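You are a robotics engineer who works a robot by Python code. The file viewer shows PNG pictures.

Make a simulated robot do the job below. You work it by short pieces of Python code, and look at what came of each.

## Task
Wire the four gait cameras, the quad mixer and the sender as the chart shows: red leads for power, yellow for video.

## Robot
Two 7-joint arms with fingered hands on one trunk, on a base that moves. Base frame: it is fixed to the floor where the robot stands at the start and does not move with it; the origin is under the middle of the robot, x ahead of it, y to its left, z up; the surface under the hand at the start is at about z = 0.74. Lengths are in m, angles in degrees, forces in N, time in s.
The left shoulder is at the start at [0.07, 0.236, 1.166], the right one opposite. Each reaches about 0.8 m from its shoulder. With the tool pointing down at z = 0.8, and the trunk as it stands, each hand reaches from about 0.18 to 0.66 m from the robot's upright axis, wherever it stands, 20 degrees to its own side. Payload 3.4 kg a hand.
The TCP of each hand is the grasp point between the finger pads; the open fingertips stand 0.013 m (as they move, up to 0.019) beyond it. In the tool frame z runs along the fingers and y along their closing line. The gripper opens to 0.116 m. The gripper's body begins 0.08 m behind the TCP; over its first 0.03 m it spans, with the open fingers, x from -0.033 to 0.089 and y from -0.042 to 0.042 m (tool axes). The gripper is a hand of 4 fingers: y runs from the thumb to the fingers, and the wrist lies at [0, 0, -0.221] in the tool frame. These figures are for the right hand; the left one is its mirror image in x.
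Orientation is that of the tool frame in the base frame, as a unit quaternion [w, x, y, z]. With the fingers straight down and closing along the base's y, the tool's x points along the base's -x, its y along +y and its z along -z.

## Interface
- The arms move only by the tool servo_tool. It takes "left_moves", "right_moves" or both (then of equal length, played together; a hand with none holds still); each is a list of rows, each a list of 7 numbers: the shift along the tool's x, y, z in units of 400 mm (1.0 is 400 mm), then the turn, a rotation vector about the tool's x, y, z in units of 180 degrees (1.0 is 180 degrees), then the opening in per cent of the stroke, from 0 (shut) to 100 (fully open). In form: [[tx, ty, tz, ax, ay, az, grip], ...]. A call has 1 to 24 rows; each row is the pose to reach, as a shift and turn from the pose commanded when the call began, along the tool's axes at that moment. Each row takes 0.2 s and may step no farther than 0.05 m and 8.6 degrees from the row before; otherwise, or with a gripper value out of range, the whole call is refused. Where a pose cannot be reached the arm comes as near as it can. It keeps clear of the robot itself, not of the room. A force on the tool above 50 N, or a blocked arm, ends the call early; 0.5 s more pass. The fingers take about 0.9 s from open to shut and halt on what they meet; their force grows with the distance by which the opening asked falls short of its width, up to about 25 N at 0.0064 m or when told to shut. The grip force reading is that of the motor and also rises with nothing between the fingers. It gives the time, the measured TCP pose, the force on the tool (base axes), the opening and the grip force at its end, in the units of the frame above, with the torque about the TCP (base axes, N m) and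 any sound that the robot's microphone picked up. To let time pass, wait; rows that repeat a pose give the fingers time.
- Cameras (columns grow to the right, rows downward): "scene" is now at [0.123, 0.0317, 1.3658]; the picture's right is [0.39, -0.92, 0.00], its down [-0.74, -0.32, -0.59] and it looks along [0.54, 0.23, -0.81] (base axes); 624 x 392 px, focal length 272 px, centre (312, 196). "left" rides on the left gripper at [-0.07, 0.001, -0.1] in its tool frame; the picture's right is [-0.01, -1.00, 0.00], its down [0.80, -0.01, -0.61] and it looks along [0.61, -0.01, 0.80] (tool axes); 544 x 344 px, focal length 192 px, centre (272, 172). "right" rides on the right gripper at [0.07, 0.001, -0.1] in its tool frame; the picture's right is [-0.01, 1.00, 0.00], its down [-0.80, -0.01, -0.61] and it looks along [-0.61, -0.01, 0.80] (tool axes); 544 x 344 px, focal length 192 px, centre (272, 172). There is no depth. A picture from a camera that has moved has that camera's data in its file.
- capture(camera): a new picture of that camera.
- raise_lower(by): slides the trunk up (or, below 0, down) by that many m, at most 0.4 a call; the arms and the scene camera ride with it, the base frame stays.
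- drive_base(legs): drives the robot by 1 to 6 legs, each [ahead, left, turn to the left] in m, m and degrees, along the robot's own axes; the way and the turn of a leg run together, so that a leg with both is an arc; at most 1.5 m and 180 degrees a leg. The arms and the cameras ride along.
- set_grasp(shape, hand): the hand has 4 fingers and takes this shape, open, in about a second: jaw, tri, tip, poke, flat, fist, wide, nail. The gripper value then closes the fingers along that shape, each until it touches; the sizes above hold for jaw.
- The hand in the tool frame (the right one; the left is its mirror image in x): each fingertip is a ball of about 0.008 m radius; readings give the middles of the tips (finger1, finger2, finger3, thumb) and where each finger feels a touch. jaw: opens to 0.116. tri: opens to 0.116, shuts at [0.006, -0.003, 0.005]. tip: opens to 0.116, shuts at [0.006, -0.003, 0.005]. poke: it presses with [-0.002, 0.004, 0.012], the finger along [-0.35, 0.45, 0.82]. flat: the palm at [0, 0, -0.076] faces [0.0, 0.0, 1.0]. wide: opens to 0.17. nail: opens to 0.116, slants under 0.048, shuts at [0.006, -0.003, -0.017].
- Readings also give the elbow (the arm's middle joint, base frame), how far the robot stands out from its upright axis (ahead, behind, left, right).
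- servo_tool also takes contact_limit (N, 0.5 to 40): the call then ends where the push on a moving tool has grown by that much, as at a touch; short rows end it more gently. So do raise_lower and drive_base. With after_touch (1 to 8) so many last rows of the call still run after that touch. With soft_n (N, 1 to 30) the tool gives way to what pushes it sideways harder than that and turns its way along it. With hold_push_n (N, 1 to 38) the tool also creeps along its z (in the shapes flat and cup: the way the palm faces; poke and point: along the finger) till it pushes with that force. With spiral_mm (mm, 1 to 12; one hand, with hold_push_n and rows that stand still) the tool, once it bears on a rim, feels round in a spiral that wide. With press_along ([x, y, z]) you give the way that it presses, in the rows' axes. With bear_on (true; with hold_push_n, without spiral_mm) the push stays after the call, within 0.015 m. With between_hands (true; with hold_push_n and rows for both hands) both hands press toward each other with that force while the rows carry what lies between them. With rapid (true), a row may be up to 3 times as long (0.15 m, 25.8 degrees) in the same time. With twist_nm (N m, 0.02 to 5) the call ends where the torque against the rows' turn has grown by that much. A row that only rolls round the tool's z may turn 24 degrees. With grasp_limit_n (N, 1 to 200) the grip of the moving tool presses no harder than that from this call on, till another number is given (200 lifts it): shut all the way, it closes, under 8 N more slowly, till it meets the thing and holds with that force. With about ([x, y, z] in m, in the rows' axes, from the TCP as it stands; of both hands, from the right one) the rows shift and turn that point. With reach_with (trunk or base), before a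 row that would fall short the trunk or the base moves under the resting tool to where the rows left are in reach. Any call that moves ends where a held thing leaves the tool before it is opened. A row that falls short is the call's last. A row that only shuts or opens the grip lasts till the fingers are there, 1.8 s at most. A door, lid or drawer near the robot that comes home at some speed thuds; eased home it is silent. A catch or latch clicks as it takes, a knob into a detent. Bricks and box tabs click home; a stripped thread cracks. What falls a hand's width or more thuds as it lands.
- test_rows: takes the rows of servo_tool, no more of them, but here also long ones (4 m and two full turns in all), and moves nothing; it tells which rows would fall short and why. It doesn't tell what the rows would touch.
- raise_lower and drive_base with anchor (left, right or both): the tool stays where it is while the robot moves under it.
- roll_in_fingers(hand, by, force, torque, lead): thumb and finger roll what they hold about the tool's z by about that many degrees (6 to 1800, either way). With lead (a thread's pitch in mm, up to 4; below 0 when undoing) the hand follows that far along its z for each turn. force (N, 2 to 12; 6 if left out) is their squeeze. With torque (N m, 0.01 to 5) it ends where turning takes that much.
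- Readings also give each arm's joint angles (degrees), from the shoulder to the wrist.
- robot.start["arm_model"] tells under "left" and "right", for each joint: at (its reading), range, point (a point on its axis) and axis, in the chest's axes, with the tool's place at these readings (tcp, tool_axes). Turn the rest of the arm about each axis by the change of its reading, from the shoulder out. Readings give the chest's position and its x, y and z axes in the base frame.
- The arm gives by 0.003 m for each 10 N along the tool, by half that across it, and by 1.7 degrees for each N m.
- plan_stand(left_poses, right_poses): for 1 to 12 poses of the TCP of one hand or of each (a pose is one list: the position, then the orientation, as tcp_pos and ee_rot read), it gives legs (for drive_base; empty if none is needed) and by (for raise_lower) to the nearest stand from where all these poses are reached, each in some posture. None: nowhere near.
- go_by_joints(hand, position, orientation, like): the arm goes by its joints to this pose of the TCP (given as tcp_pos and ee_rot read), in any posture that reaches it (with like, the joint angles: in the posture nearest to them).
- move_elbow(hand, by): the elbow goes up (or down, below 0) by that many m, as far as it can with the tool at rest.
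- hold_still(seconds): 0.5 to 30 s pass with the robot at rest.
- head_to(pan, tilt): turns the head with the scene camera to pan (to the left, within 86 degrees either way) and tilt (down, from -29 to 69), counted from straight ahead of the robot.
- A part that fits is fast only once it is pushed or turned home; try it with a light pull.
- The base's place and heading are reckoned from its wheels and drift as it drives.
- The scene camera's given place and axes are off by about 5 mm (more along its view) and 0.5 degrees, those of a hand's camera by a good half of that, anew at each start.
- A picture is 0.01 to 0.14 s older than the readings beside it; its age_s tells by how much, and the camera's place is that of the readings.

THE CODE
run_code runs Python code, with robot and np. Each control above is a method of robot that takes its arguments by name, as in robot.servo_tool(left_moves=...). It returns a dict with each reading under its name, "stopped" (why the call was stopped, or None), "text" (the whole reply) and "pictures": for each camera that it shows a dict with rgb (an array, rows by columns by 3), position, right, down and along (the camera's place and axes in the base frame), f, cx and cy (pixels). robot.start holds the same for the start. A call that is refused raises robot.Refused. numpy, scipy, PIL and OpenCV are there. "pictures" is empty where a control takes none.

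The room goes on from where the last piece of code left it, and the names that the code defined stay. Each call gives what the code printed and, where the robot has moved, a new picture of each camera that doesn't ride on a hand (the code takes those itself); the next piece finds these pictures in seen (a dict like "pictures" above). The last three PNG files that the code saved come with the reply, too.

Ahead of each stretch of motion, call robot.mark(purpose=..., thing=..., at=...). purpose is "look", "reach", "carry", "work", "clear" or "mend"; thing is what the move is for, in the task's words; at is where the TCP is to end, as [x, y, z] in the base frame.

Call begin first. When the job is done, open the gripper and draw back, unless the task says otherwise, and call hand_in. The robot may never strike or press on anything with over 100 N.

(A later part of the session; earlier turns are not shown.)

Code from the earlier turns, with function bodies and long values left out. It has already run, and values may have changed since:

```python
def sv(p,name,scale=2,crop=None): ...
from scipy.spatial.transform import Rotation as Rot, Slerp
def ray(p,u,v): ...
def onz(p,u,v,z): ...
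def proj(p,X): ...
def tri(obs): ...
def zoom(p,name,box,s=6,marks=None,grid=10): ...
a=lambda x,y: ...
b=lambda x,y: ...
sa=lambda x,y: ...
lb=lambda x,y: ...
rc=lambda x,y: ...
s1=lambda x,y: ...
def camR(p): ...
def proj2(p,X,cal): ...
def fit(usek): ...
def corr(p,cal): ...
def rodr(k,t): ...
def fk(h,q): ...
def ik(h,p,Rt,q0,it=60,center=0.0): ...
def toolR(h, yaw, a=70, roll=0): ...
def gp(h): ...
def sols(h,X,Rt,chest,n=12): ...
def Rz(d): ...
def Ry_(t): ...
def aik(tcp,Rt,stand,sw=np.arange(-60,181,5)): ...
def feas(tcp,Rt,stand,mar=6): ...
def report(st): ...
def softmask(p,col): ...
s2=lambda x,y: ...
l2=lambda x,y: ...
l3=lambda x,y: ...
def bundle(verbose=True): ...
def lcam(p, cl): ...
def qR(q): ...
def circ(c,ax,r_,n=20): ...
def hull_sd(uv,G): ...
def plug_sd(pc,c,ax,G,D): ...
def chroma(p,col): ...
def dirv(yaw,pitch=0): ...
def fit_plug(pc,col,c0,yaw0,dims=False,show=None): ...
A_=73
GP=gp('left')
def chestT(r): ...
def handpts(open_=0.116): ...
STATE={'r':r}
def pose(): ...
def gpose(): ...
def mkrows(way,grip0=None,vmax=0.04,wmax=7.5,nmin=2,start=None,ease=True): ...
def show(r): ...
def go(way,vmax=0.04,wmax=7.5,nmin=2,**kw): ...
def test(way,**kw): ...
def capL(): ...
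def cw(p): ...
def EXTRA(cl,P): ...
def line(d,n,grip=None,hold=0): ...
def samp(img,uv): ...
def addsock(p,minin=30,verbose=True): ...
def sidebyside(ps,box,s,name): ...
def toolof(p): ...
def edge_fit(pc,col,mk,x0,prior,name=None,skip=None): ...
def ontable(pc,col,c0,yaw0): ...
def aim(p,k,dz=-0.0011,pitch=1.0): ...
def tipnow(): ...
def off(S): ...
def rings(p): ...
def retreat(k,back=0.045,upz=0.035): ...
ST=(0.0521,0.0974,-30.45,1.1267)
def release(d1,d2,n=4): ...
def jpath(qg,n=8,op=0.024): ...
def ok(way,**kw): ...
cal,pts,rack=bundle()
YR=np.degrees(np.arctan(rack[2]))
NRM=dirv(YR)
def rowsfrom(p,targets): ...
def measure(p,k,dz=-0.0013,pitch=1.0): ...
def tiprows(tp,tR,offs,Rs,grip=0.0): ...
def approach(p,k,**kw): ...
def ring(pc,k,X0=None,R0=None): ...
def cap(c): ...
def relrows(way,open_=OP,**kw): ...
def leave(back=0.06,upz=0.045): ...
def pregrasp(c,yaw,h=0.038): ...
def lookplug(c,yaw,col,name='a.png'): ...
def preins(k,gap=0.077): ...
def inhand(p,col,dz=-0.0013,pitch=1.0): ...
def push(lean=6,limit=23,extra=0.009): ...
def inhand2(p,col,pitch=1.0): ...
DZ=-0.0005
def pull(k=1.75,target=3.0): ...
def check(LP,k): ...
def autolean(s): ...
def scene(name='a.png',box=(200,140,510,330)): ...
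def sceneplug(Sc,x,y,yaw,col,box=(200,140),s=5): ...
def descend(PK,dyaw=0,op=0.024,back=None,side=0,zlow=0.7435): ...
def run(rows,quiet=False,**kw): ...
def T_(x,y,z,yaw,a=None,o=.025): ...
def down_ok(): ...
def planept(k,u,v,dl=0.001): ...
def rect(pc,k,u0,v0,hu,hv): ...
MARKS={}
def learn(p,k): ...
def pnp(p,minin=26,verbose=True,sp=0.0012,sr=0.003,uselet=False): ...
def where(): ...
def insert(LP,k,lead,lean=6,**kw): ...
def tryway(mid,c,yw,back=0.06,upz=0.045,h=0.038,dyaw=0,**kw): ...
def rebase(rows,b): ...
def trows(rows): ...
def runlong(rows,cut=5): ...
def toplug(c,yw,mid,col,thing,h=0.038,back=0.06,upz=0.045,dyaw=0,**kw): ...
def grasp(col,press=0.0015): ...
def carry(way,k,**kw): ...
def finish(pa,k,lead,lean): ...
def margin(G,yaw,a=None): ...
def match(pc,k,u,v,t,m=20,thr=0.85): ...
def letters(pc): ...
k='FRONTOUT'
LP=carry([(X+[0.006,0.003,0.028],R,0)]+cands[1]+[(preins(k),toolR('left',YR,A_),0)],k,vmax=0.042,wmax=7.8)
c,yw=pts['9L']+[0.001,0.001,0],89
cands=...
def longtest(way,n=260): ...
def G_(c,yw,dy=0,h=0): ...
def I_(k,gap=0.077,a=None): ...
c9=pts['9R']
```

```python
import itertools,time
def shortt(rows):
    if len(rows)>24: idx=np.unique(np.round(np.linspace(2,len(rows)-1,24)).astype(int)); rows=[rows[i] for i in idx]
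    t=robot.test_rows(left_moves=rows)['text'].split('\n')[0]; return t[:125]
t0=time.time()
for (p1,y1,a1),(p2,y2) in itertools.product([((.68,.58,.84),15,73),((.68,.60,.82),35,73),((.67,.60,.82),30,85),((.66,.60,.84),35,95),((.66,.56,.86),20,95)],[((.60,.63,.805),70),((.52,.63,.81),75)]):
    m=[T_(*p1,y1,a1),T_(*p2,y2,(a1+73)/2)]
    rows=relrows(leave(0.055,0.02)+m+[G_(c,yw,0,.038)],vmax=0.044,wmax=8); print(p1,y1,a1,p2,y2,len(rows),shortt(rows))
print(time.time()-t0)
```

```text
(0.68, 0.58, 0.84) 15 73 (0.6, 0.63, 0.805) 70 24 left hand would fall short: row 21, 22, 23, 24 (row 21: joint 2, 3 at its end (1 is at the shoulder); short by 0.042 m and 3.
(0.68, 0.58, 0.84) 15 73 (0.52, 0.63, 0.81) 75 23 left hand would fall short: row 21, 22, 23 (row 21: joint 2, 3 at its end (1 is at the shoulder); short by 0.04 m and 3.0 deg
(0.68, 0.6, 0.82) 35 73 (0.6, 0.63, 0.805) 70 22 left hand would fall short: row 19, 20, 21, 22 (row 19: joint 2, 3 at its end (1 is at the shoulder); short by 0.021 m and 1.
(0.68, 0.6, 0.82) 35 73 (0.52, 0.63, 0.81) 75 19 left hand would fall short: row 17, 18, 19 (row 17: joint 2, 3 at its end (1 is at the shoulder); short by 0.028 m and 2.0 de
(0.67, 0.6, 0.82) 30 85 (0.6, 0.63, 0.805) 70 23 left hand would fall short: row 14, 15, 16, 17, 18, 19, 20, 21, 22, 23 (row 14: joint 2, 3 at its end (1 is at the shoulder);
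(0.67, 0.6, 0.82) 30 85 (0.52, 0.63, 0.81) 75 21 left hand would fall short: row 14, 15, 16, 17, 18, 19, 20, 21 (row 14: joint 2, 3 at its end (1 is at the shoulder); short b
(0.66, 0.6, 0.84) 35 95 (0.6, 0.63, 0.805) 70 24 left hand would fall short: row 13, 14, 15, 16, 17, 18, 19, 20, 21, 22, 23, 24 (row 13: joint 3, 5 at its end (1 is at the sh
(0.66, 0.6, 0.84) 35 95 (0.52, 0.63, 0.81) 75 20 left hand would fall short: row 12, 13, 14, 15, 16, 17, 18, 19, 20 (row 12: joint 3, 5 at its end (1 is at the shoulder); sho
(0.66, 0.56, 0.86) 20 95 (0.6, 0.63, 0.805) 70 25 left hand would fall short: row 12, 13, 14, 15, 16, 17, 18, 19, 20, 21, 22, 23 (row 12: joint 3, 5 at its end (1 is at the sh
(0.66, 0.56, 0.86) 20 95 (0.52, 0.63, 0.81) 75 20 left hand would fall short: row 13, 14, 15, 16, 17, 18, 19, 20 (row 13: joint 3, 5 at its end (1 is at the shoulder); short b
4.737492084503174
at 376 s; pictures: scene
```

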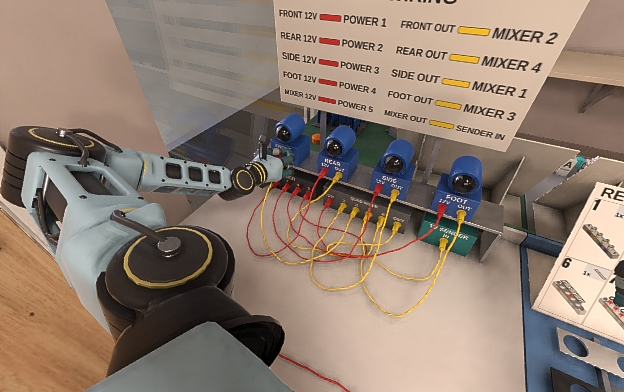

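```python
c,yw=pts['9R'].copy(),-91
cands=[[T_(.66,.29,.90,3),T_(.61,.11,.89,-20),T_(.47,-.01,.835,-65)],
       [T_(.66,.29,.90,0),T_(.61,.11,.885,-25),T_(.46,.0,.825,-72)],
       [T_(.66,.29,.895,-3),T_(.60,.12,.88,-30),T_(.45,.01,.82,-78)]]
for m in cands:
    for dy in (0,-12):
        rows=relrows(leave(0.055,0.025)+m+[G_(c,yw,dy,.038)],vmax=0.045,wmax=8.1); print(dy,len(rows),shortt(rows))
```

```text
0 27 every row is in reach
-12 28 every row is in reach
0 27 every row is in reach
-12 28 every row is in reach
0 26 every row is in reach
-12 27 every row is in reach
at 376 s; pictures: scene
```

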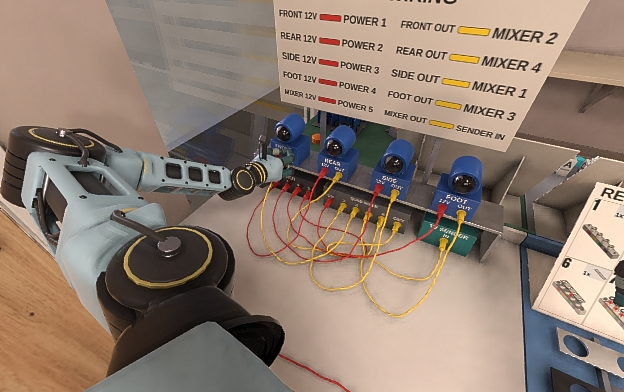

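```python
runlong.__defaults__=(5,)
PK=toplug(c,yw,cands[1],'r','red lead for POWER 1',back=0.055,upz=0.025,dyaw=-6,vmax=0.045,wmax=8.1)
```

```text
27 every row is in reach
stop None | G [0.3184 0.0201 0.7882] yaw -96.9 a 73.2 F [-0.4, 0.0, -0.1]  open 0.0251 gf 0.1 q [54.9, 75.4, -122.5, 133.0, 69.2, 22.2, 55.7] elb [0.4164, 0.4542, 1.064] t 382.4
plug [0.3204 0.0103 0.745 ] -92.0 {'n': 41, 'rms': 0.13, 'side': -0.0, 'nfront': 9, 'rel': -0.24} | coarse [0.3206 0.011  0.745 ] -91.6 G [0.3175 0.0193 0.7864]
at 382 s; pictures: scene, a.png
```

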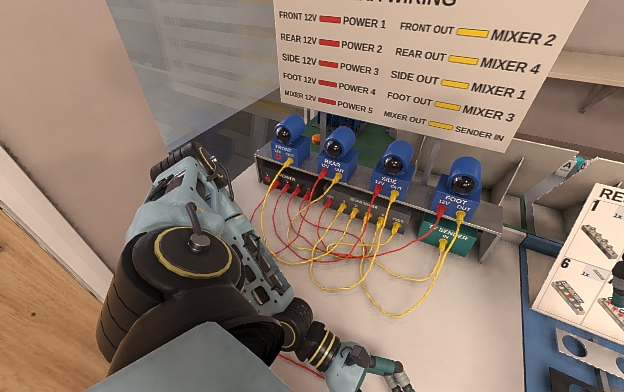

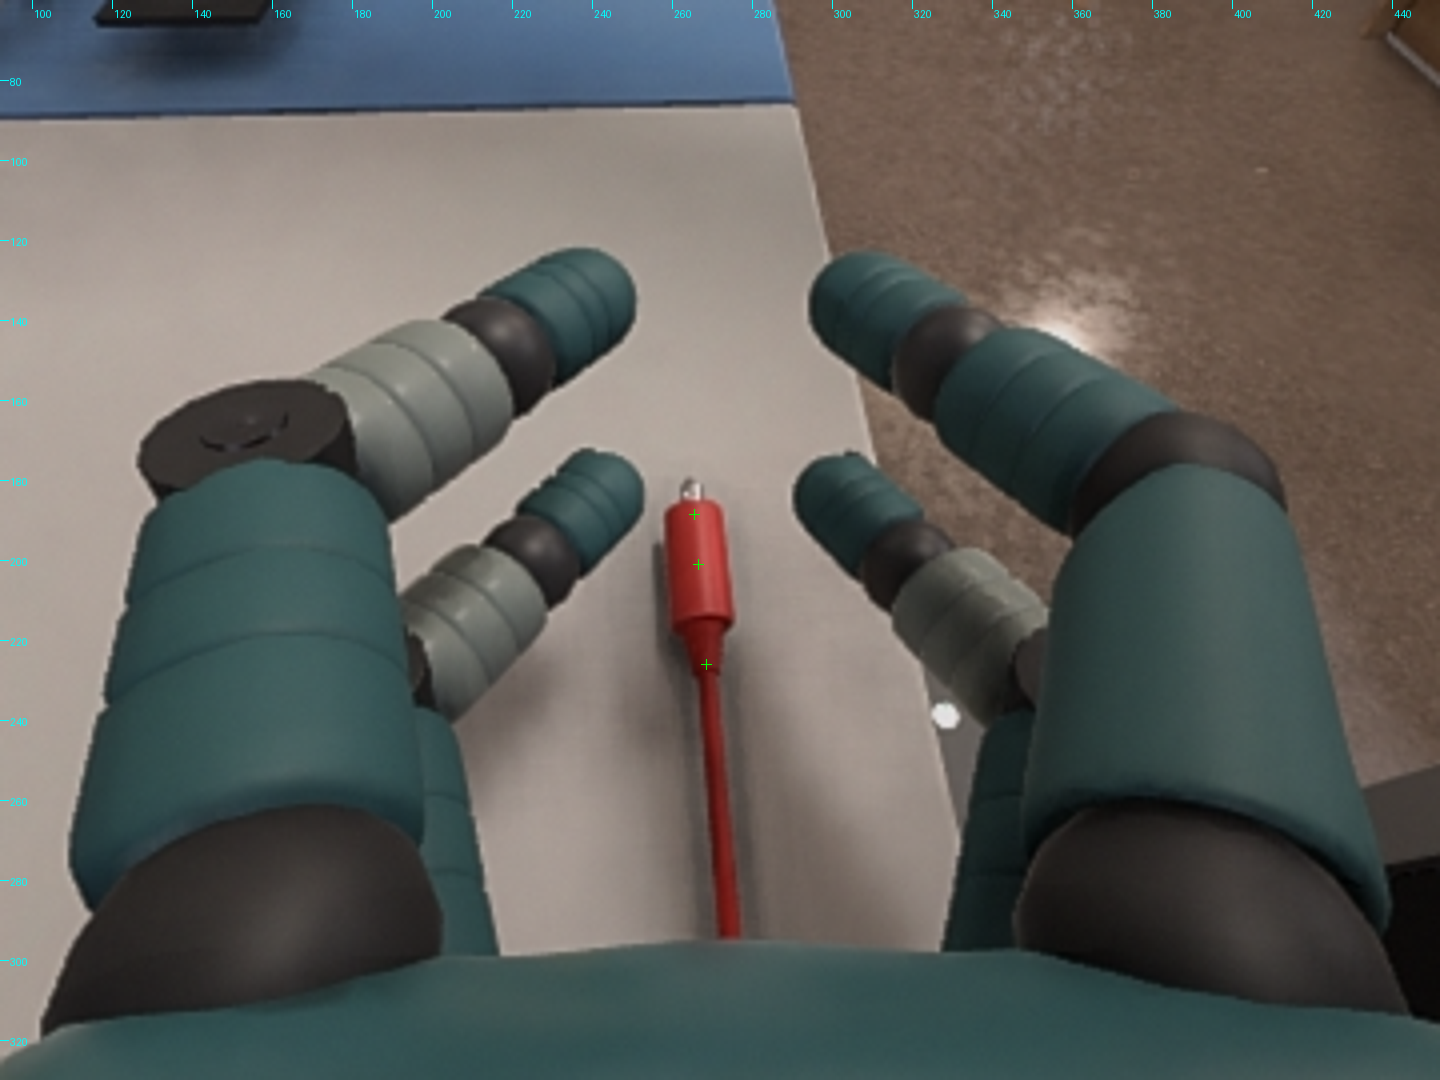

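```python
r=descend(PK,dyaw=-5)
if down_ok(): print(grasp('r'))
zoom(capL(),'a.png',(92,60,452,330),3)
X,R=gpose(); k='P1'; c9=pts['9L']
cands=[[T_(.46,.03,.815,-62,o=0),T_(.585,.18,.86,-12,o=0),T_(.615,.40,.865,12,o=0),T_(.655,.55,.815,4,o=0)],
       [T_(.45,.03,.80,-55,o=0),T_(.53,.18,.82,0,o=0),T_(.54,.42,.82,30,o=0),T_(.63,.56,.80,10,o=0)],
       [T_(.46,.03,.80,-60,o=0),T_(.56,.19,.84,-5,o=0),T_(.57,.42,.84,22,o=0),T_(.64,.56,.80,8,o=0)]]
for m in cands:
    way=[(X+[0.008,0.003,0.026],R,0)]+m+[I_('P1')]
    rows=mkrows(way,vmax=0.044,wmax=8); print(len(rows),shortt(rows))
    rows=mkrows(way+[T_(.56,.6,.82,40),T_(.40,.62,.81,80),G_(c9,89,0,.038),G_(c9,89)],vmax=0.044,wmax=8); print('   on to 9L',len(rows),shortt(rows))
```

```text
stop stopped in row 10 (left hand): the force on the tool changed by as much as was asked; the commanded pose now lies on the row's line, as far along as the tool got | G [0.3213 0.0207 0.7472] yaw -97.0 a 73.0 F [0.3, 0.1, 1.7]  open 0.0246 gf 0.1 q [51.4, 68.8, -122.5, 124.2, 67.6, 27.0, 57.2] elb [0.4299, 0.4358, 1.0428] t 385.7
    left_touch [None, [0.0254, 0.0209, 0.0077], [0.0237, -0.0215, 0.0103], None]
    stopped in row 10 (left hand) the force on the tool changed by as much as was asked; the commanded pose now lies on the row's line, as far along as the tool got
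stop None | G [0.3203 0.0209 0.7476] yaw -97.1 a 73.2 F [-1.3, -0.3, 5.4]  open 0.0025 gf 24.7 q [51.4, 68.7, -122.6, 124.1, 67.3, 27.2, 57.6] elb [0.4299, 0.4358, 1.0428] t 387.5
    left_touch [None, [0.0196, 0.0045, 0.0052], [0.0199, -0.0093, 0.0068], None]
   tips [[-0.0192, 0.0045, 0.0034], [0.0192, 0.0101, 0.0057], [0.0184, -0.0139, 0.005], [-0.0195, -0.0036, 0.003]]
   inhand [ 7.5478 -2.2091  2.9286] {'n': 27, 'rms': 0.38, 'side': 0.05, 'nfront': 9, 'rel': -0.59} [ 6.46 -2.23  3.45  0.82 -0.21]
True
25 every row is in reach
   on to 9L 39 left hand would fall short: row 22, 23, 24 (row 22: joint 3, 5 at its end (1 is at the shoulder); short by 0.012 m and 2.0 de
28 every row is in reach
   on to 9L 44 left hand would fall short: row 23, 24 (row 23: joint 1, 6 at its end (1 is at the shoulder); short by 0.053 m and 236.0 degr
27 every row is in reach
   on to 9L 41 left hand would fall short: row 22, 23, 24 (row 22: joint 3, 5 at its end (1 is at the shoulder); short by 0.021 m and 4.0 de
at 388 s; pictures: scene, a.png
```

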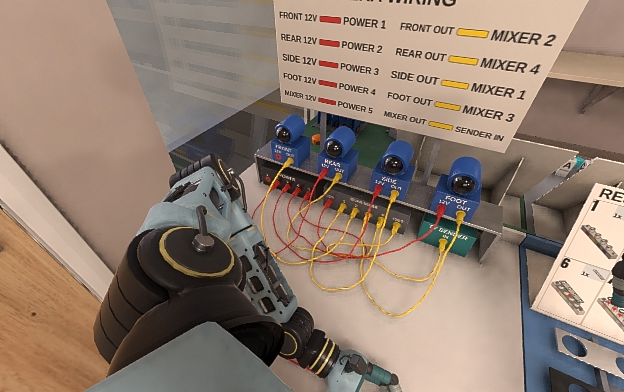

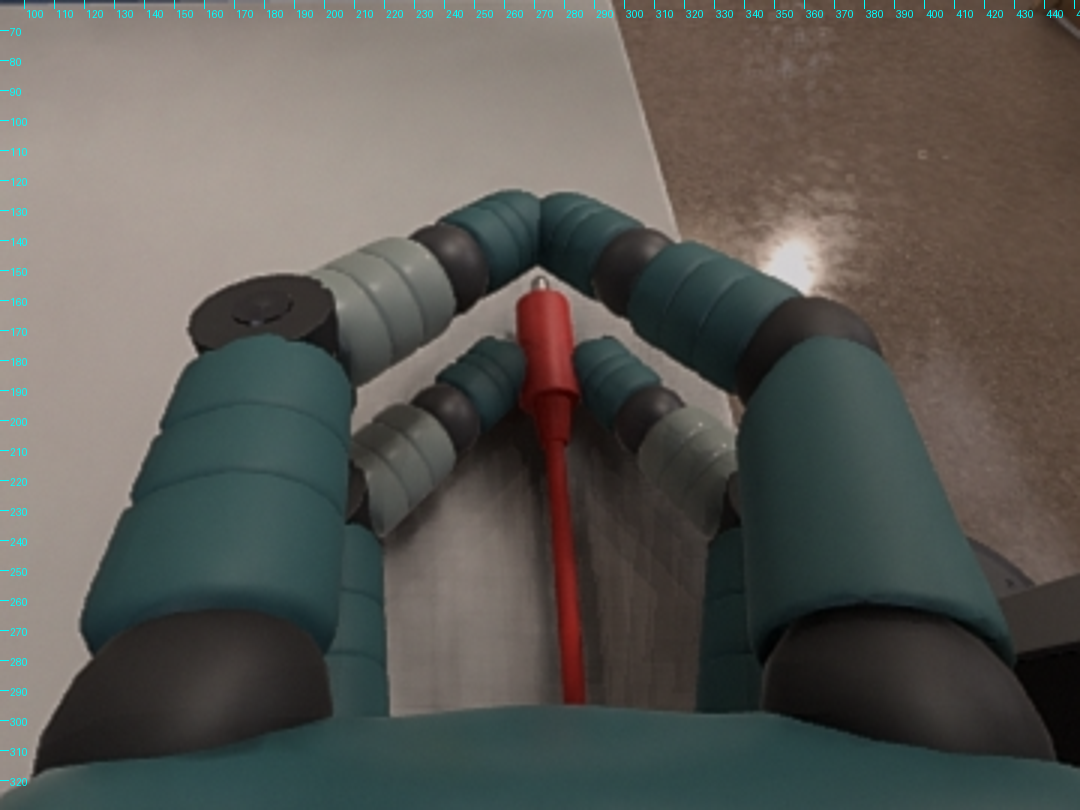

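```python
rng=np.random.default_rng(0); good=[]; t0=time.time()
tail=[T_(.56,.6,.82,40),T_(.40,.62,.81,80),G_(c9,89,0,.038),G_(c9,89)]
def mk(pv):
    x1,y1,z1,w1,x2,y2,z2,w2,x3,y3,z3,w3,a=pv
    return [(X+[0.008,0.003,0.026],R,0),T_(x1,y1,z1,w1,(73+a)/2,o=0),T_(x2,y2,z2,w2,a,o=0),T_(x3,y3,z3,w3,(73+a)/2,o=0),T_(.645,.56,.80,5,o=0),I_('P1')]
for i in range(60):
    pv=[rng.uniform(.42,.50),rng.uniform(-.02,.08),rng.uniform(.795,.82),rng.uniform(-70,-45),
        rng.uniform(.50,.58),rng.uniform(.14,.25),rng.uniform(.82,.85),rng.uniform(-25,10),
        rng.uniform(.53,.60),rng.uniform(.38,.45),rng.uniform(.825,.86),rng.uniform(5,35),rng.choice([73,80,88,95])]
    rows=mkrows(mk(pv)+tail,vmax=0.044,wmax=8); t=shortt(rows)
    if t.startswith('every'): good.append((len(rows),pv)); print(len(rows),np.round(pv,3).tolist())
    if time.time()-t0>45: break
print(i,len(good))
```

```text
38 0
at 388 s; pictures: scene
```

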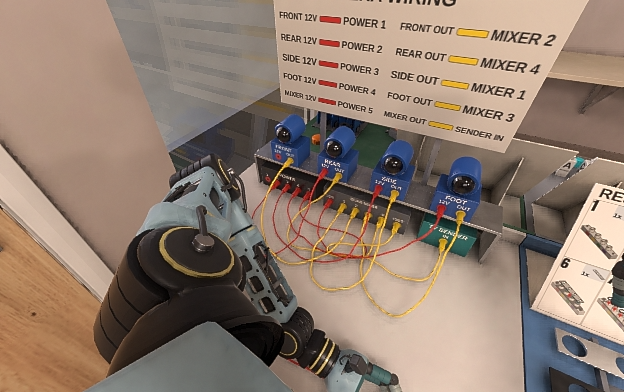

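```python
np.set_printoptions(linewidth=200,suppress=True)
def postures(G,yaw,a=None,sw=np.arange(0,150,15)):
    R_=toolR('left',yaw,A_ if a is None else a); q,el=aik(np.array(G)-R_@GP,R_,ST,sw)
    print('G',np.round(G,3),yaw,a)
    for i,s_ in enumerate(sw): print('  ',s_,np.round(q[i,0]).astype(int),np.round(q[i,1,4:]).astype(int),np.round(el[i],2))
postures(pregrasp(c9,89,0.038),89,sw=np.arange(30,180,15))
postures(X,-97)
postures([.53,.10,.82],-25)
postures([.56,.30,.84],10)
postures(preins('P1'),YR)
postures(preins('FRONT12'),YR)
for i in range(6):
    pv=[rng.uniform(.42,.50),rng.uniform(-.02,.08),rng.uniform(.795,.82),rng.uniform(-70,-45),
        rng.uniform(.50,.58),rng.uniform(.14,.25),rng.uniform(.82,.85),rng.uniform(-25,10),
        rng.uniform(.53,.60),rng.uniform(.38,.45),rng.uniform(.825,.86),rng.uniform(5,35),rng.choice([73,80,88,95])]
    print(np.round(pv,2),shortt(mkrows(mk(pv)+tail,vmax=0.044,wmax=8)))
```

```text
G [0.335 0.618 0.784] 89 None
   30 [-34 -24  57 126 -55 -61 172] [125  61  -8] [0.07 0.25 0.9 ]
   45 [ -45  -16   47  126  -50  -71 -180] [130  71   0] [0.05 0.31 0.92]
   60 [ -55   -6   40  126  -45  -81 -171] [135  81   9] [0.04 0.37 0.95]
   75 [ -64    5   34  126  -38  -89 -161] [142  89  19] [0.05 0.42 0.99]
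   90 [ -71   17   30  126  -29  -96 -151] [151  96  29] [0.07 0.47 1.02]
   105 [ 101  151 -152  126  -19 -101 -139] [161 101  41] [0.11 0.5  1.06]
   120 [  94  138 -153  126   -9 -105 -126] [171 105  54] [0.16 0.53 1.09]
   135 [  84  126 -152  126    3 -105 -113] [-177  105   67] [0.22 0.54 1.12]
   150 [  69  114 -144  126   14 -103 -100] [-166  103   80] [0.27 0.54 1.14]
   165 [  37  104 -119  126   24  -99  -88] [-156   99   92] [0.33 0.52 1.15]
G [0.32  0.021 0.748] -97 None
   0 [-44 -10  10 125  75 -78  -7] [-105   78  173] [0.06 0.31 0.91]
   15 [-45   4   4 125  82 -66  -4] [-98  66 176] [0.09 0.37 0.92]
   30 [-46  18  -2 125  89 -53  -3] [-91  53 177] [0.13 0.42 0.92]
   45 [-44  32  -8 125  98 -40  -4] [-82  40 176] [0.18 0.46 0.94]
   60 [-41  45 -16 125 111 -28 -10] [-69  28 170] [0.23 0.48 0.96]
   75 [-32  58 -29 125 136 -17 -28] [-44  17 152] [0.29 0.49 0.98]
   90 [ -12   69  -53  125 -171  -13  -75] [  9  13 105] [0.35 0.48 1.  ]
   105 [  29   72  -97  125 -126  -20 -112] [54 20 68] [0.4  0.46 1.03]
   120 [  64   66 -136  125 -107  -32 -125] [73 32 55] [0.44 0.42 1.05]
   135 [  79   54 -155  125  -95  -44 -129] [85 44 51] [0.48 0.37 1.07]
G [0.53 0.1  0.82] -25 None
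   0 [-44   3  -3 138 -24 -23 116] [156  23 -64] [0.09 0.36 0.91]
   15 [-43  17  -7 138 -40 -30 141] [140  30 -39] [0.13 0.41 0.92]
   30 [-40  32 -12 138 -47 -40 158] [133  40 -22] [0.19 0.45 0.93]
   45 [-35  46 -19 138 -49 -50 170] [131  50 -10] [0.25 0.48 0.95]
   60 [ -25   59  -31  138  -49  -60 -179] [131  60   1] [0.31 0.48 0.98]
   75 [  -2   70  -55  138  -46  -70 -169] [134  70  11] [0.36 0.47 1.01]
   90 [  43   73 -103  138  -42  -79 -159] [138  79  21] [0.42 0.45 1.04]
   105 [  78   65 -139  138  -36  -87 -149] [144  87  31] [0.46 0.41 1.08]
   120 [  93   53 -156  138  -29  -95 -138] [151  95  42] [0.49 0.36 1.11]
   135 [ -80  141   15  138  -21 -100 -125] [159 100  55] [0.5  0.3  1.14]
G [0.56 0.3  0.84] 10 None
   0 [-43 -21  21 143 -25 -26 116] [155  26 -64] [0.05 0.27 0.92]
   15 [-48  -7  17 143 -39 -33 140] [141  33 -40] [0.06 0.34 0.92]
   30 [-52   7  14 143 -46 -42 156] [134  42 -24] [0.08 0.4  0.94]
   45 [-55  21  12 143 -48 -52 169] [132  52 -11] [0.12 0.45 0.96]
   60 [-59  36  10 143 -48 -62 180] [132  62   0] [0.16 0.49 0.99]
   75 [ -62   50   10  143  -45  -72 -170] [135  72  10] [0.22 0.52 1.02]
   90 [ -67   65   11  143  -41  -81 -160] [139  81  20] [0.28 0.53 1.06]
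   105 [ -79   79   20  143  -35  -90 -149] [145  90  31] [0.33 0.52 1.09]
   120 [ -23   95  -40  143  -28  -97 -138] [152  97  42] [0.39 0.49 1.12]
   135 [ -54  109  -13  143  -20 -102 -125] [160 102  55] [0.43 0.45 1.15]
G [0.698 0.563 0.771] -3.0423846184104626 None
   0 [  3  15  80  77  68 -56  15] [-112   56 -165] [0.29 0.34 0.87]
   15 [ -7  17  72  77  78 -47  18] [-102   47 -162] [0.26 0.37 0.87]
   30 [-17  21  63  77  89 -39  20] [ -91   39 -160] [0.24 0.4  0.89]
   45 [-26  26  56  77 102 -30  19] [ -78   30 -161] [0.22 0.43 0.91]
   60 [-35  32  49  77 121 -21  11] [ -59   21 -169] [0.22 0.46 0.94]
   75 [-44  39  42  77 152 -15  -9] [-28  15 171] [0.22 0.49 0.97]
   90 [ -52   46   37   77 -162  -14  -44] [ 18  14 136] [0.23 0.51 1.  ]
   105 [ -61   55   32   77 -126  -20  -69] [ 54  20 111] [0.25 0.52 1.03]
   120 [ 109  117 -151   77 -105  -28  -78] [ 75  28 102] [0.27 0.53 1.07]
   135 [  97  108 -151   77  -91  -37  -81] [89 37 99] [0.3  0.53 1.09]
G [0.695 0.51  0.879] -3.0423846184104626 None
   0 [  2   9  75 105  53 -63  40] [-127   63 -140] [0.28 0.32 0.86]
   15 [-10  13  69 105  59 -53  48] [-121   53 -132] [0.24 0.36 0.87]
   30 [-22  18  64 105  64 -43  55] [-116   43 -125] [0.21 0.4  0.89]
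   45 [-33  24  60 105  68 -33  62] [-112   33 -118] [0.19 0.44 0.92]
   60 [-45  30  57 105  71 -22  71] [-109   22 -109] [0.18 0.48 0.96]
   75 [-58  37  56 105  67 -12  85] [-113   12  -95] [0.18 0.51 1.  ]
   90 [ 109  136 -124  105    3   -4  159] [-177    4  -21] [0.19 0.53 1.05]
   105 [  93  129 -121  105  -67  -11 -121] [113  11  59] [0.21 0.54 1.1 ]
   120 [  74  123 -114  105  -71  -22 -107] [109  22  73] [0.24 0.54 1.15]
   135 [  51  119 -102  105  -68  -33  -98] [112  33  82] [0.28 0.53 1.19]
[  0.47   0.04   0.8  -62.42   0.54   0.21   0.84 -11.6    0.57   0.45   0.84  30.29  80.  ] left hand would fall short: row 22, 23, 24 (row 22: joint 3, 5 at its end (1 is at the shoulder); short by 0.012 m and 2.0 de
[  0.43   0.07   0.82 -63.45   0.5    0.19   0.83   9.01   0.59   0.45   0.85  20.45  95.  ] left hand would fall short: row 23, 24 (row 23: joint 1, 6 at its end (1 is at the shoulder); short by 0.054 m and 236.0 degr
[  0.47   0.     0.82 -59.01   0.56   0.2    0.83 -14.64   0.57   0.39   0.83  18.02  95.  ] left hand would fall short: row 22, 23, 24 (row 22: joint 3, 6 at its end (1 is at the shoulder); short by 0.044 m and 221.0 
[  0.48   0.04   0.8  -52.07   0.54   0.25   0.84   4.07   0.55   0.39   0.83  17.97  80.  ] left hand would fall short: row 22, 23, 24 (row 22: joint 3, 5 at its end (1 is at the shoulder); short by 0.019 m and 4.0 de
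[  0.44   0.06   0.82 -62.1    0.54   0.21   0.84 -19.84   0.55   0.43   0.84  32.    88.  ] left hand would fall short: row 22, 23, 24 (row 22: joint 6 at its end (1 is at the shoulder); short by 0.044 m and 222.0 deg
[  0.46   0.02   0.8  -64.22   0.55   0.17   0.85 -15.53   0.58   0.42   0.85  31.86  95.  ] left hand would fall short: row 22, 23, 24 (row 22: joint 3, 6 at its end (1 is at the shoulder); short by 0.044 m and 221.0
at 388 s; pictures: scene
```

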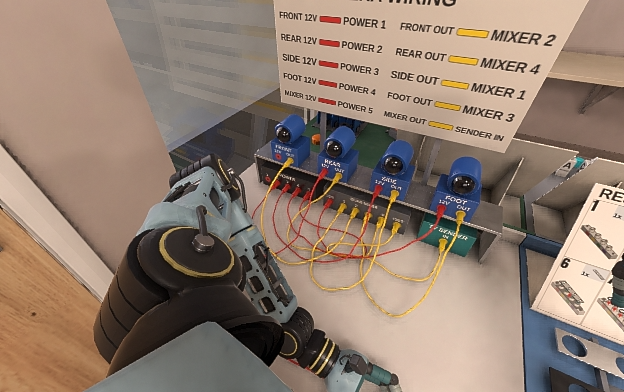

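```python
heads=[[T_(.45,.03,.80,-55,o=0),T_(.53,.18,.82,0,o=0),T_(.54,.42,.82,30,o=0),T_(.63,.56,.80,10,o=0)],
       [T_(.44,.06,.815,-62,80,o=0),T_(.54,.21,.84,-20,88,o=0),T_(.55,.43,.84,25,80,o=0),T_(.645,.56,.80,5,o=0)]]
tails=[[T_(.64,.60,.83,5,95),T_(.56,.61,.83,45,90),T_(.40,.62,.81,80)],
       [T_(.60,.56,.83,10,85),T_(.52,.58,.83,45,85),T_(.40,.62,.81,80)],
       [T_(.60,.54,.81,0,75),T_(.52,.56,.82,35,80),T_(.40,.62,.81,80)],
       [T_(.62,.58,.84,0,101),T_(.55,.60,.84,45,101),T_(.40,.62,.81,80,80)]]
for h_ in heads:
    for t_ in tails:
        rows=mkrows([(X+[0.008,0.003,0.026],R,0)]+h_+[I_('P1')]+t_+[G_(c9,89,0,.038),G_(c9,89)],vmax=0.044,wmax=8); print(len(rows),shortt(rows))
```

```text
45 left hand would fall short: row 23, 24 (row 23: joint 6 at its end (1 is at the shoulder); short by 0.061 m and 263.0 degrees
50 left hand would fall short: row 23, 24 (row 23: joint 1, 6 at its end (1 is at the shoulder); short by 0.049 m and 243.0 degr
47 left hand would fall short: row 23, 24 (row 23: joint 6 at its end (1 is at the shoulder); short by 0.057 m and 263.0 degrees
47 left hand would fall short: row 21, 22, 23, 24 (row 21: joint 3, 5 at its end (1 is at the shoulder); short by 0.034 m and 10
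42 left hand would fall short: row 22, 23, 24 (row 22: joint 3, 5 at its end (1 is at the shoulder); short by 0.037 m and 7.0 de
47 left hand would fall short: row 23, 24 (row 23: joint 1, 6 at its end (1 is at the shoulder); short by 0.049 m and 243.0 degr
47 left hand would fall short: row 23, 24 (row 23: joint 6 at its end (1 is at the shoulder); short by 0.054 m and 265.0 degrees
43 left hand would fall short: row 20, 21, 22, 23, 24 (row 20: joint 3, 5 at its end (1 is at the shoulder); short by 0.005 m an
at 388 s; pictures: scene
```

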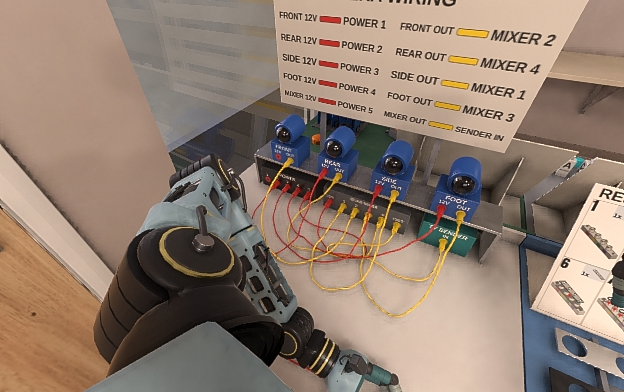

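```python
def unwrap(rows):
    out=[]; prev=np.zeros(3)
    for r in rows:
        v=np.array(r[3:6]); n=np.linalg.norm(v); alt=v*(1-2/n) if n>1e-6 else v
        if np.linalg.norm(alt-prev)<np.linalg.norm(v-prev): v=alt
        out.append([float(a) for a in list(r[:3])+list(v)+[r[6]]]); prev=v
    return out
heads.append([T_(.45,.03,.80,-55,o=0),T_(.54,.18,.835,-3,78,o=0),T_(.55,.42,.835,27,76,o=0),T_(.635,.56,.80,9,o=0)])
heads.append([T_(.44,.04,.80,-55,o=0),T_(.52,.19,.825,0,76,o=0),T_(.53,.43,.825,30,o=0),T_(.63,.565,.80,10,o=0)])
tails[3]=tail[:2]
for i,h_ in enumerate(heads):
    for t_ in tails:
        rows=unwrap(mkrows([(X+[0.008,0.003,0.026],R,0)]+h_+[I_('P1')]+t_+[G_(c9,89,0,.038),G_(c9,89)],vmax=0.044,wmax=8))
        try: print(i,len(rows),shortt(rows))
        except Exception as e: print(e)
```

```text
0 45 left hand would fall short: row 23, 24 (row 23: joint 3, 5 at its end (1 is at the shoulder); short by 0.072 m and 9.0 degree
0 50 left hand would fall short: row 23, 24 (row 23: joint 3, 5 at its end (1 is at the shoulder); short by 0.065 m and 8.0 degree
0 47 left hand would fall short: row 23, 24 (row 23: joint 3, 5 at its end (1 is at the shoulder); short by 0.063 m and 8.0 degree
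0 44 left hand would fall short: row 23, 24 (row 23: joint 3, 5 at its end (1 is at the shoulder); short by 0.067 m and 9.0 degree
1 42 left hand would fall short: row 22, 23, 24 (row 22: joint 3, 5 at its end (1 is at the shoulder); short by 0.037 m and 7.0 de
1 47 left hand would fall short: row 23, 24 (row 23: joint 3, 5 at its end (1 is at the shoulder); short by 0.065 m and 8.0 degree
1 47 left hand would fall short: row 23, 24 (row 23: joint 3, 5 at its end (1 is at the shoulder); short by 0.06 m and 8.0 degrees
1 40 left hand would fall short: row 22, 23, 24 (row 22: joint 3, 5 at its end (1 is at the shoulder); short by 0.019 m and 3.0 de
2 44 left hand would fall short: row 23, 24 (row 23: joint 3, 5 at its end (1 is at the shoulder); short by 0.078 m and 11.0 degre
2 49 left hand would fall short: row 23, 24 (row 23: joint 3, 5 at its end (1 is at the shoulder); short by 0.065 m and 8.0 degree
2 47 left hand would fall short: row 23, 24 (row 23: joint 3, 5 at its end (1 is at the shoulder); short by 0.063 m and 8.0 degree
2 43 left hand would fall short: row 22, 23, 24 (row 22: joint 3, 5 at its end (1 is at the shoulder); short by 0.022 m and 4.0 de
3 45 left hand would fall short: row 23, 24 (row 23: joint 3, 5 at its end (1 is at the shoulder); short by 0.072 m and 9.0 degree
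3 50 left hand would fall short: row 23, 24 (row 23: joint 3, 5 at its end (1 is at the shoulder); short by 0.065 m and 8.0 degree
3 50 left hand would fall short: row 23, 24 (row 23: joint 3, 5 at its end (1 is at the shoulder); short by 0.06 m and 8.0 degrees
3 44 left hand would fall short: row 23, 24 (row 23: joint 3, 5 at its end (1 is at the shoulder); short by 0.067 m and 9.0 degree
at 388 s; pictures: scene
```

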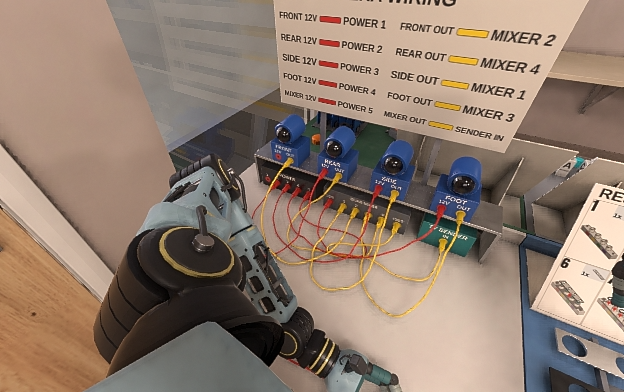

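```python
rows=mkrows([(X+[0.008,0.003,0.026],R,0),T_(.44,.035,.805,-60,o=0),T_(.545,.085,.835,-30,o=0)],vmax=0.04)
if trows(rows):
    robot.mark(purpose='carry',thing='red lead to POWER 1',at=list(pts['P1']-NRM*0.021+[0,0,0.018]))
    r=run(rows)
    ez=r['left_elbow'][2] if 'left_elbow' in r else None; print(ez)
    r=robot.move_elbow(hand='left',by=float(0.95-ez)); STATE['r']={**STATE['r'],**r}; show(r)
    for m in ([T_(.595,.22,.86,0,o=0),T_(.61,.41,.865,14,o=0),T_(.65,.55,.815,5,o=0)],[T_(.58,.24,.85,5,o=0),T_(.58,.43,.85,22,o=0),T_(.64,.555,.805,8,o=0)]):
        print(shortt(mkrows(m+[I_('P1')])))
        for t_ in tails: print('   ',shortt(unwrap(mkrows(m+[I_('P1')]+t_+[G_(c9,89,0,.038),G_(c9,89)],vmax=0.044,wmax=8))))
```

```text
11 every row is in reach
stop None | G [0.5432 0.0832 0.8339] yaw -30.1 a 72.9 F [-0.6, -0.4, 0.2]  open 0.0027 gf 25.5 q [49.3, 75.1, -104.2, 138.2, 139.9, 70.9, 20.0] elb [0.4191, 0.4527, 1.0667] t 390.2
    left_touch [None, [0.0186, 0.0051, 0.0055], [0.019, -0.0094, 0.0055], None]
1.0667
stop None | G [0.5437 0.0833 0.8339] yaw -30.2 a 72.9 F [0.1, -0.1, 0.2]  open 0.0028 gf 25.5 q [-33.6, 44.9, -14.6, 138.3, 139.6, 43.0, -17.9] elb [0.248, 0.4745, 0.9497] t 392.8
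    left_touch [None, [0.0187, 0.0049, 0.005], [0.0184, -0.0088, 0.0048], None]
every row is in reach
    every row is in reach
    every row is in reach
    every row is in reach
    every row is in reach
every row is in reach
    every row is in reach
    every row is in reach
    every row is in reach
    every row is in reach
at 393 s; pictures: scene
```

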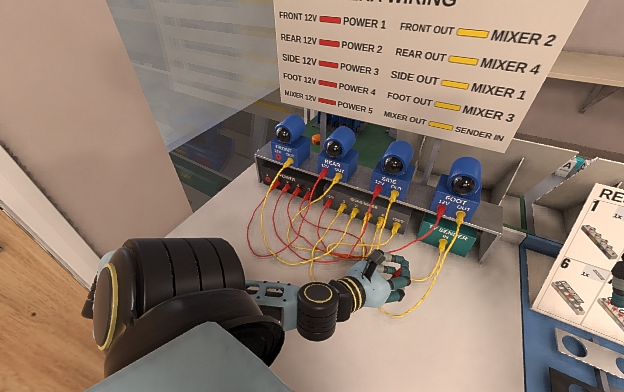

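```python
k='P1'; MARKS.clear()
LP=carry([T_(.58,.24,.853,5,o=0),T_(.58,.43,.853,20,o=0),T_(.64,.558,.808,7,o=0),I_('P1')],k,vmax=0.04)
if LP is not None: check(LP,k)
```

```text
17 every row is in reach
stop None | G [0.697  0.5657 0.7697] yaw -2.4 a 73.2 F [-1.1, -0.1, -0.7]  open 0.0028 gf 25.4 q [-40.0, 35.1, 45.2, 78.0, 136.1, -16.9, 1.5] elb [0.2139, 0.4806, 0.9538] t 396.8
    left_touch [None, [0.019, 0.0049, 0.0042], [0.0195, -0.009, 0.0055], None]
s at grasp 7.55 now 8.24 size fit [ 5.24 -1.49  1.75  3.03  0.03]
pnp ['P1', '0 letters'] dpos [0.1572 1.5512 0.0693] drot [ 0.0531 -0.01    0.071 ] rms sig 0.07
inhand s,y,yaw [ 8.2393 -1.6294  1.4098] {'n': 27, 'rms': 0.26, 'side': -0.31, 'nfront': 9, 'rel': -0.25} own [-0.   -0.01 -0.  ] | tip->socket [46.6619 -2.9032  0.3377] plug yaw -1.0 pitch 1.2
at 397 s; pictures: scene, a.png, b.png
```

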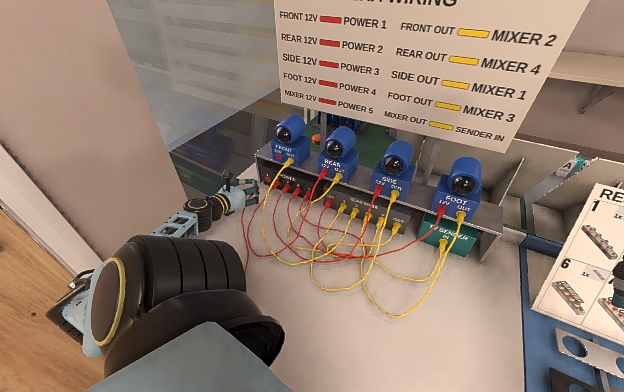

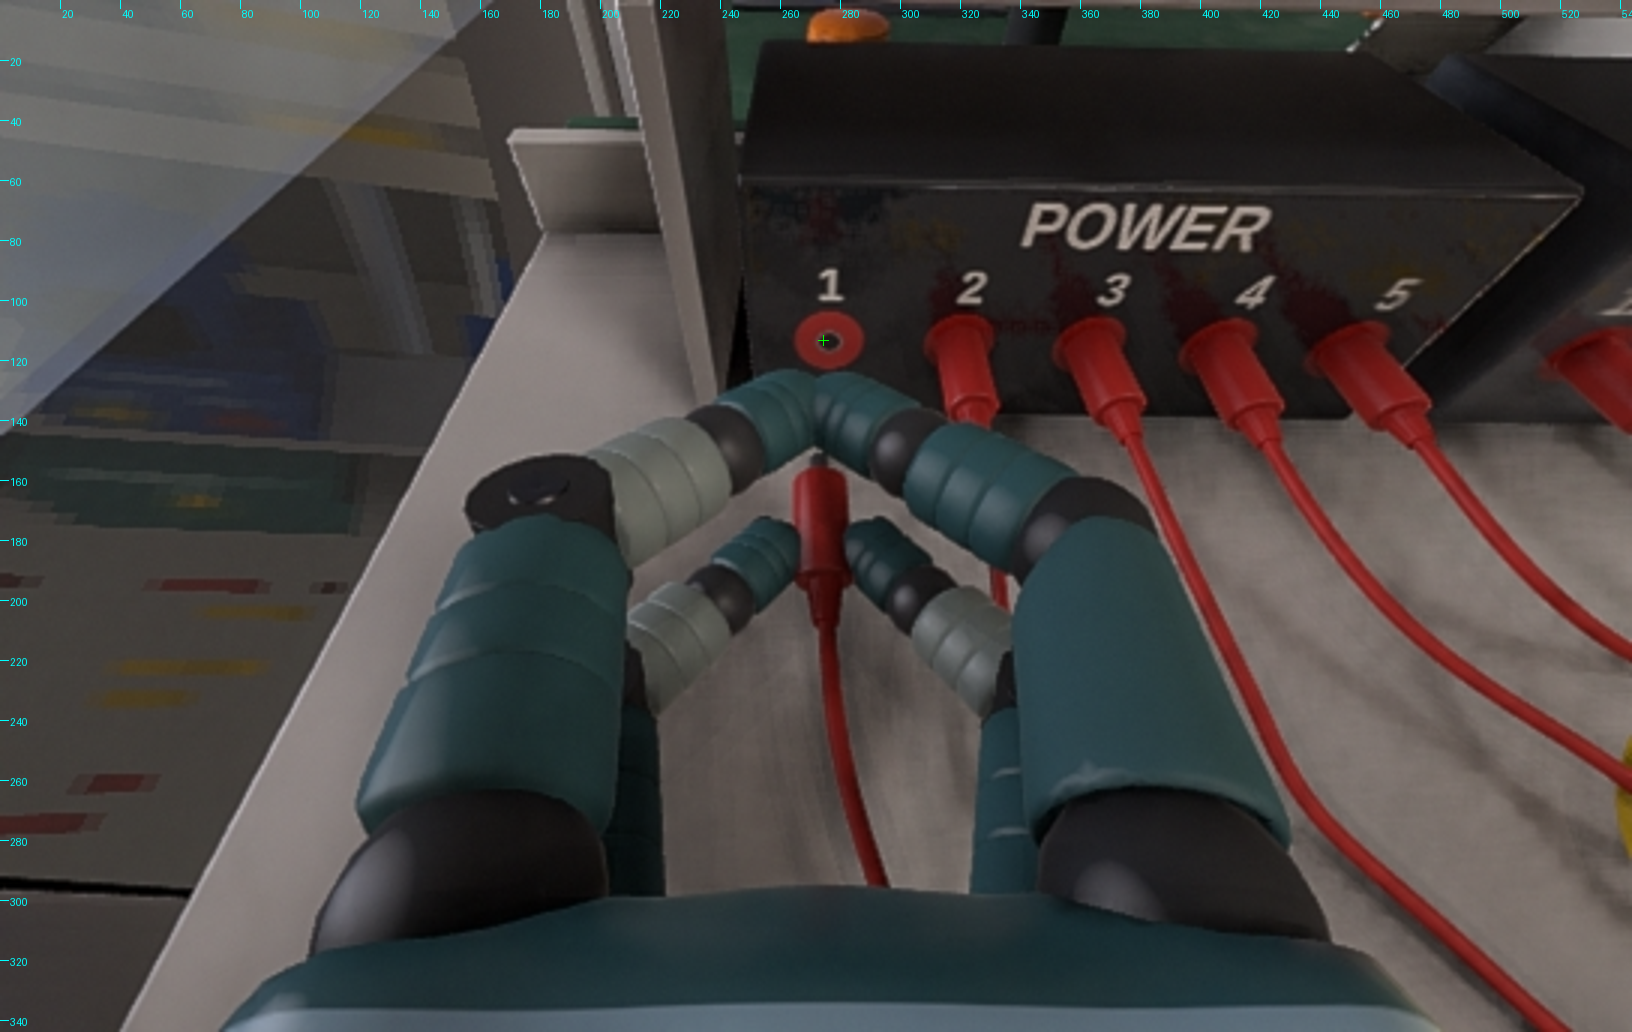

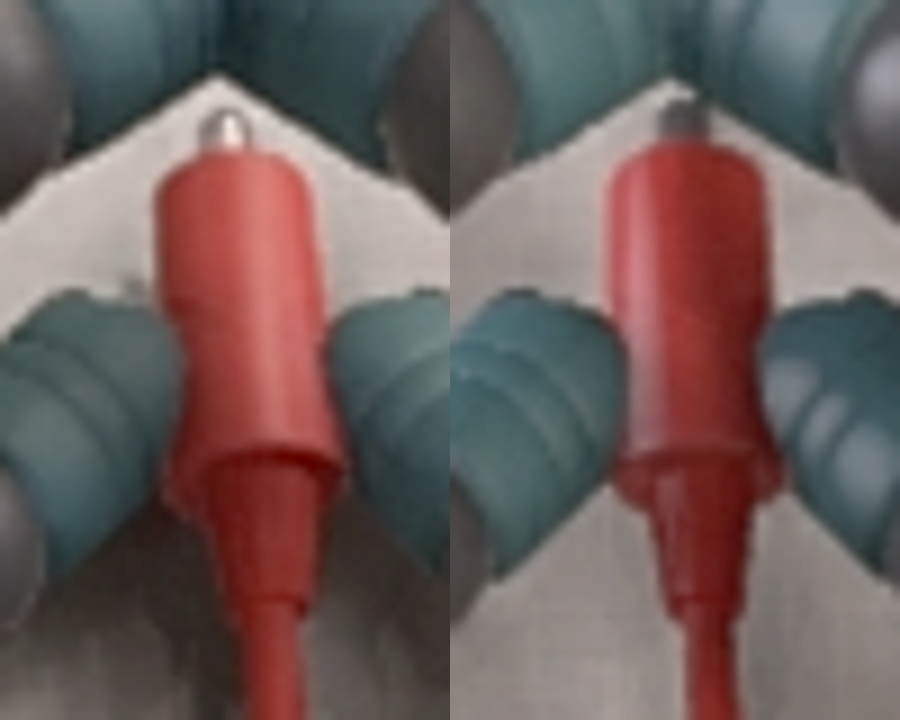

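```python
learn(LP,k); us=[u for u,v,t in MARKS['L'] if abs(v-0.018)<0.002]; print(np.round(np.array(us)*1000,1))
u5=min(u for u in us if u>-0.17); u1=min(us,key=abs); print('span',(u1-u5)*1000)
if abs((u1-u5)-0.1613)<0.0015:
    print(insert(LP,k,'9R',lean=autolean(0.0078),dz=DZ,pitch=1.5))
Sc=scene(name='a.png',box=(140,140,450,392))
```

```text
marks [(154, 34), (-55, 34), (-67, 34), (-78, 34), (-85, 34), (-95, 34), (-107, 34), (0, 18), (-121, 18), (-40, 18), (-81, 18)]
[  -0.2 -121.1  -40.5  -80.9]
span 120.875
at 397 s; pictures: a.png
```

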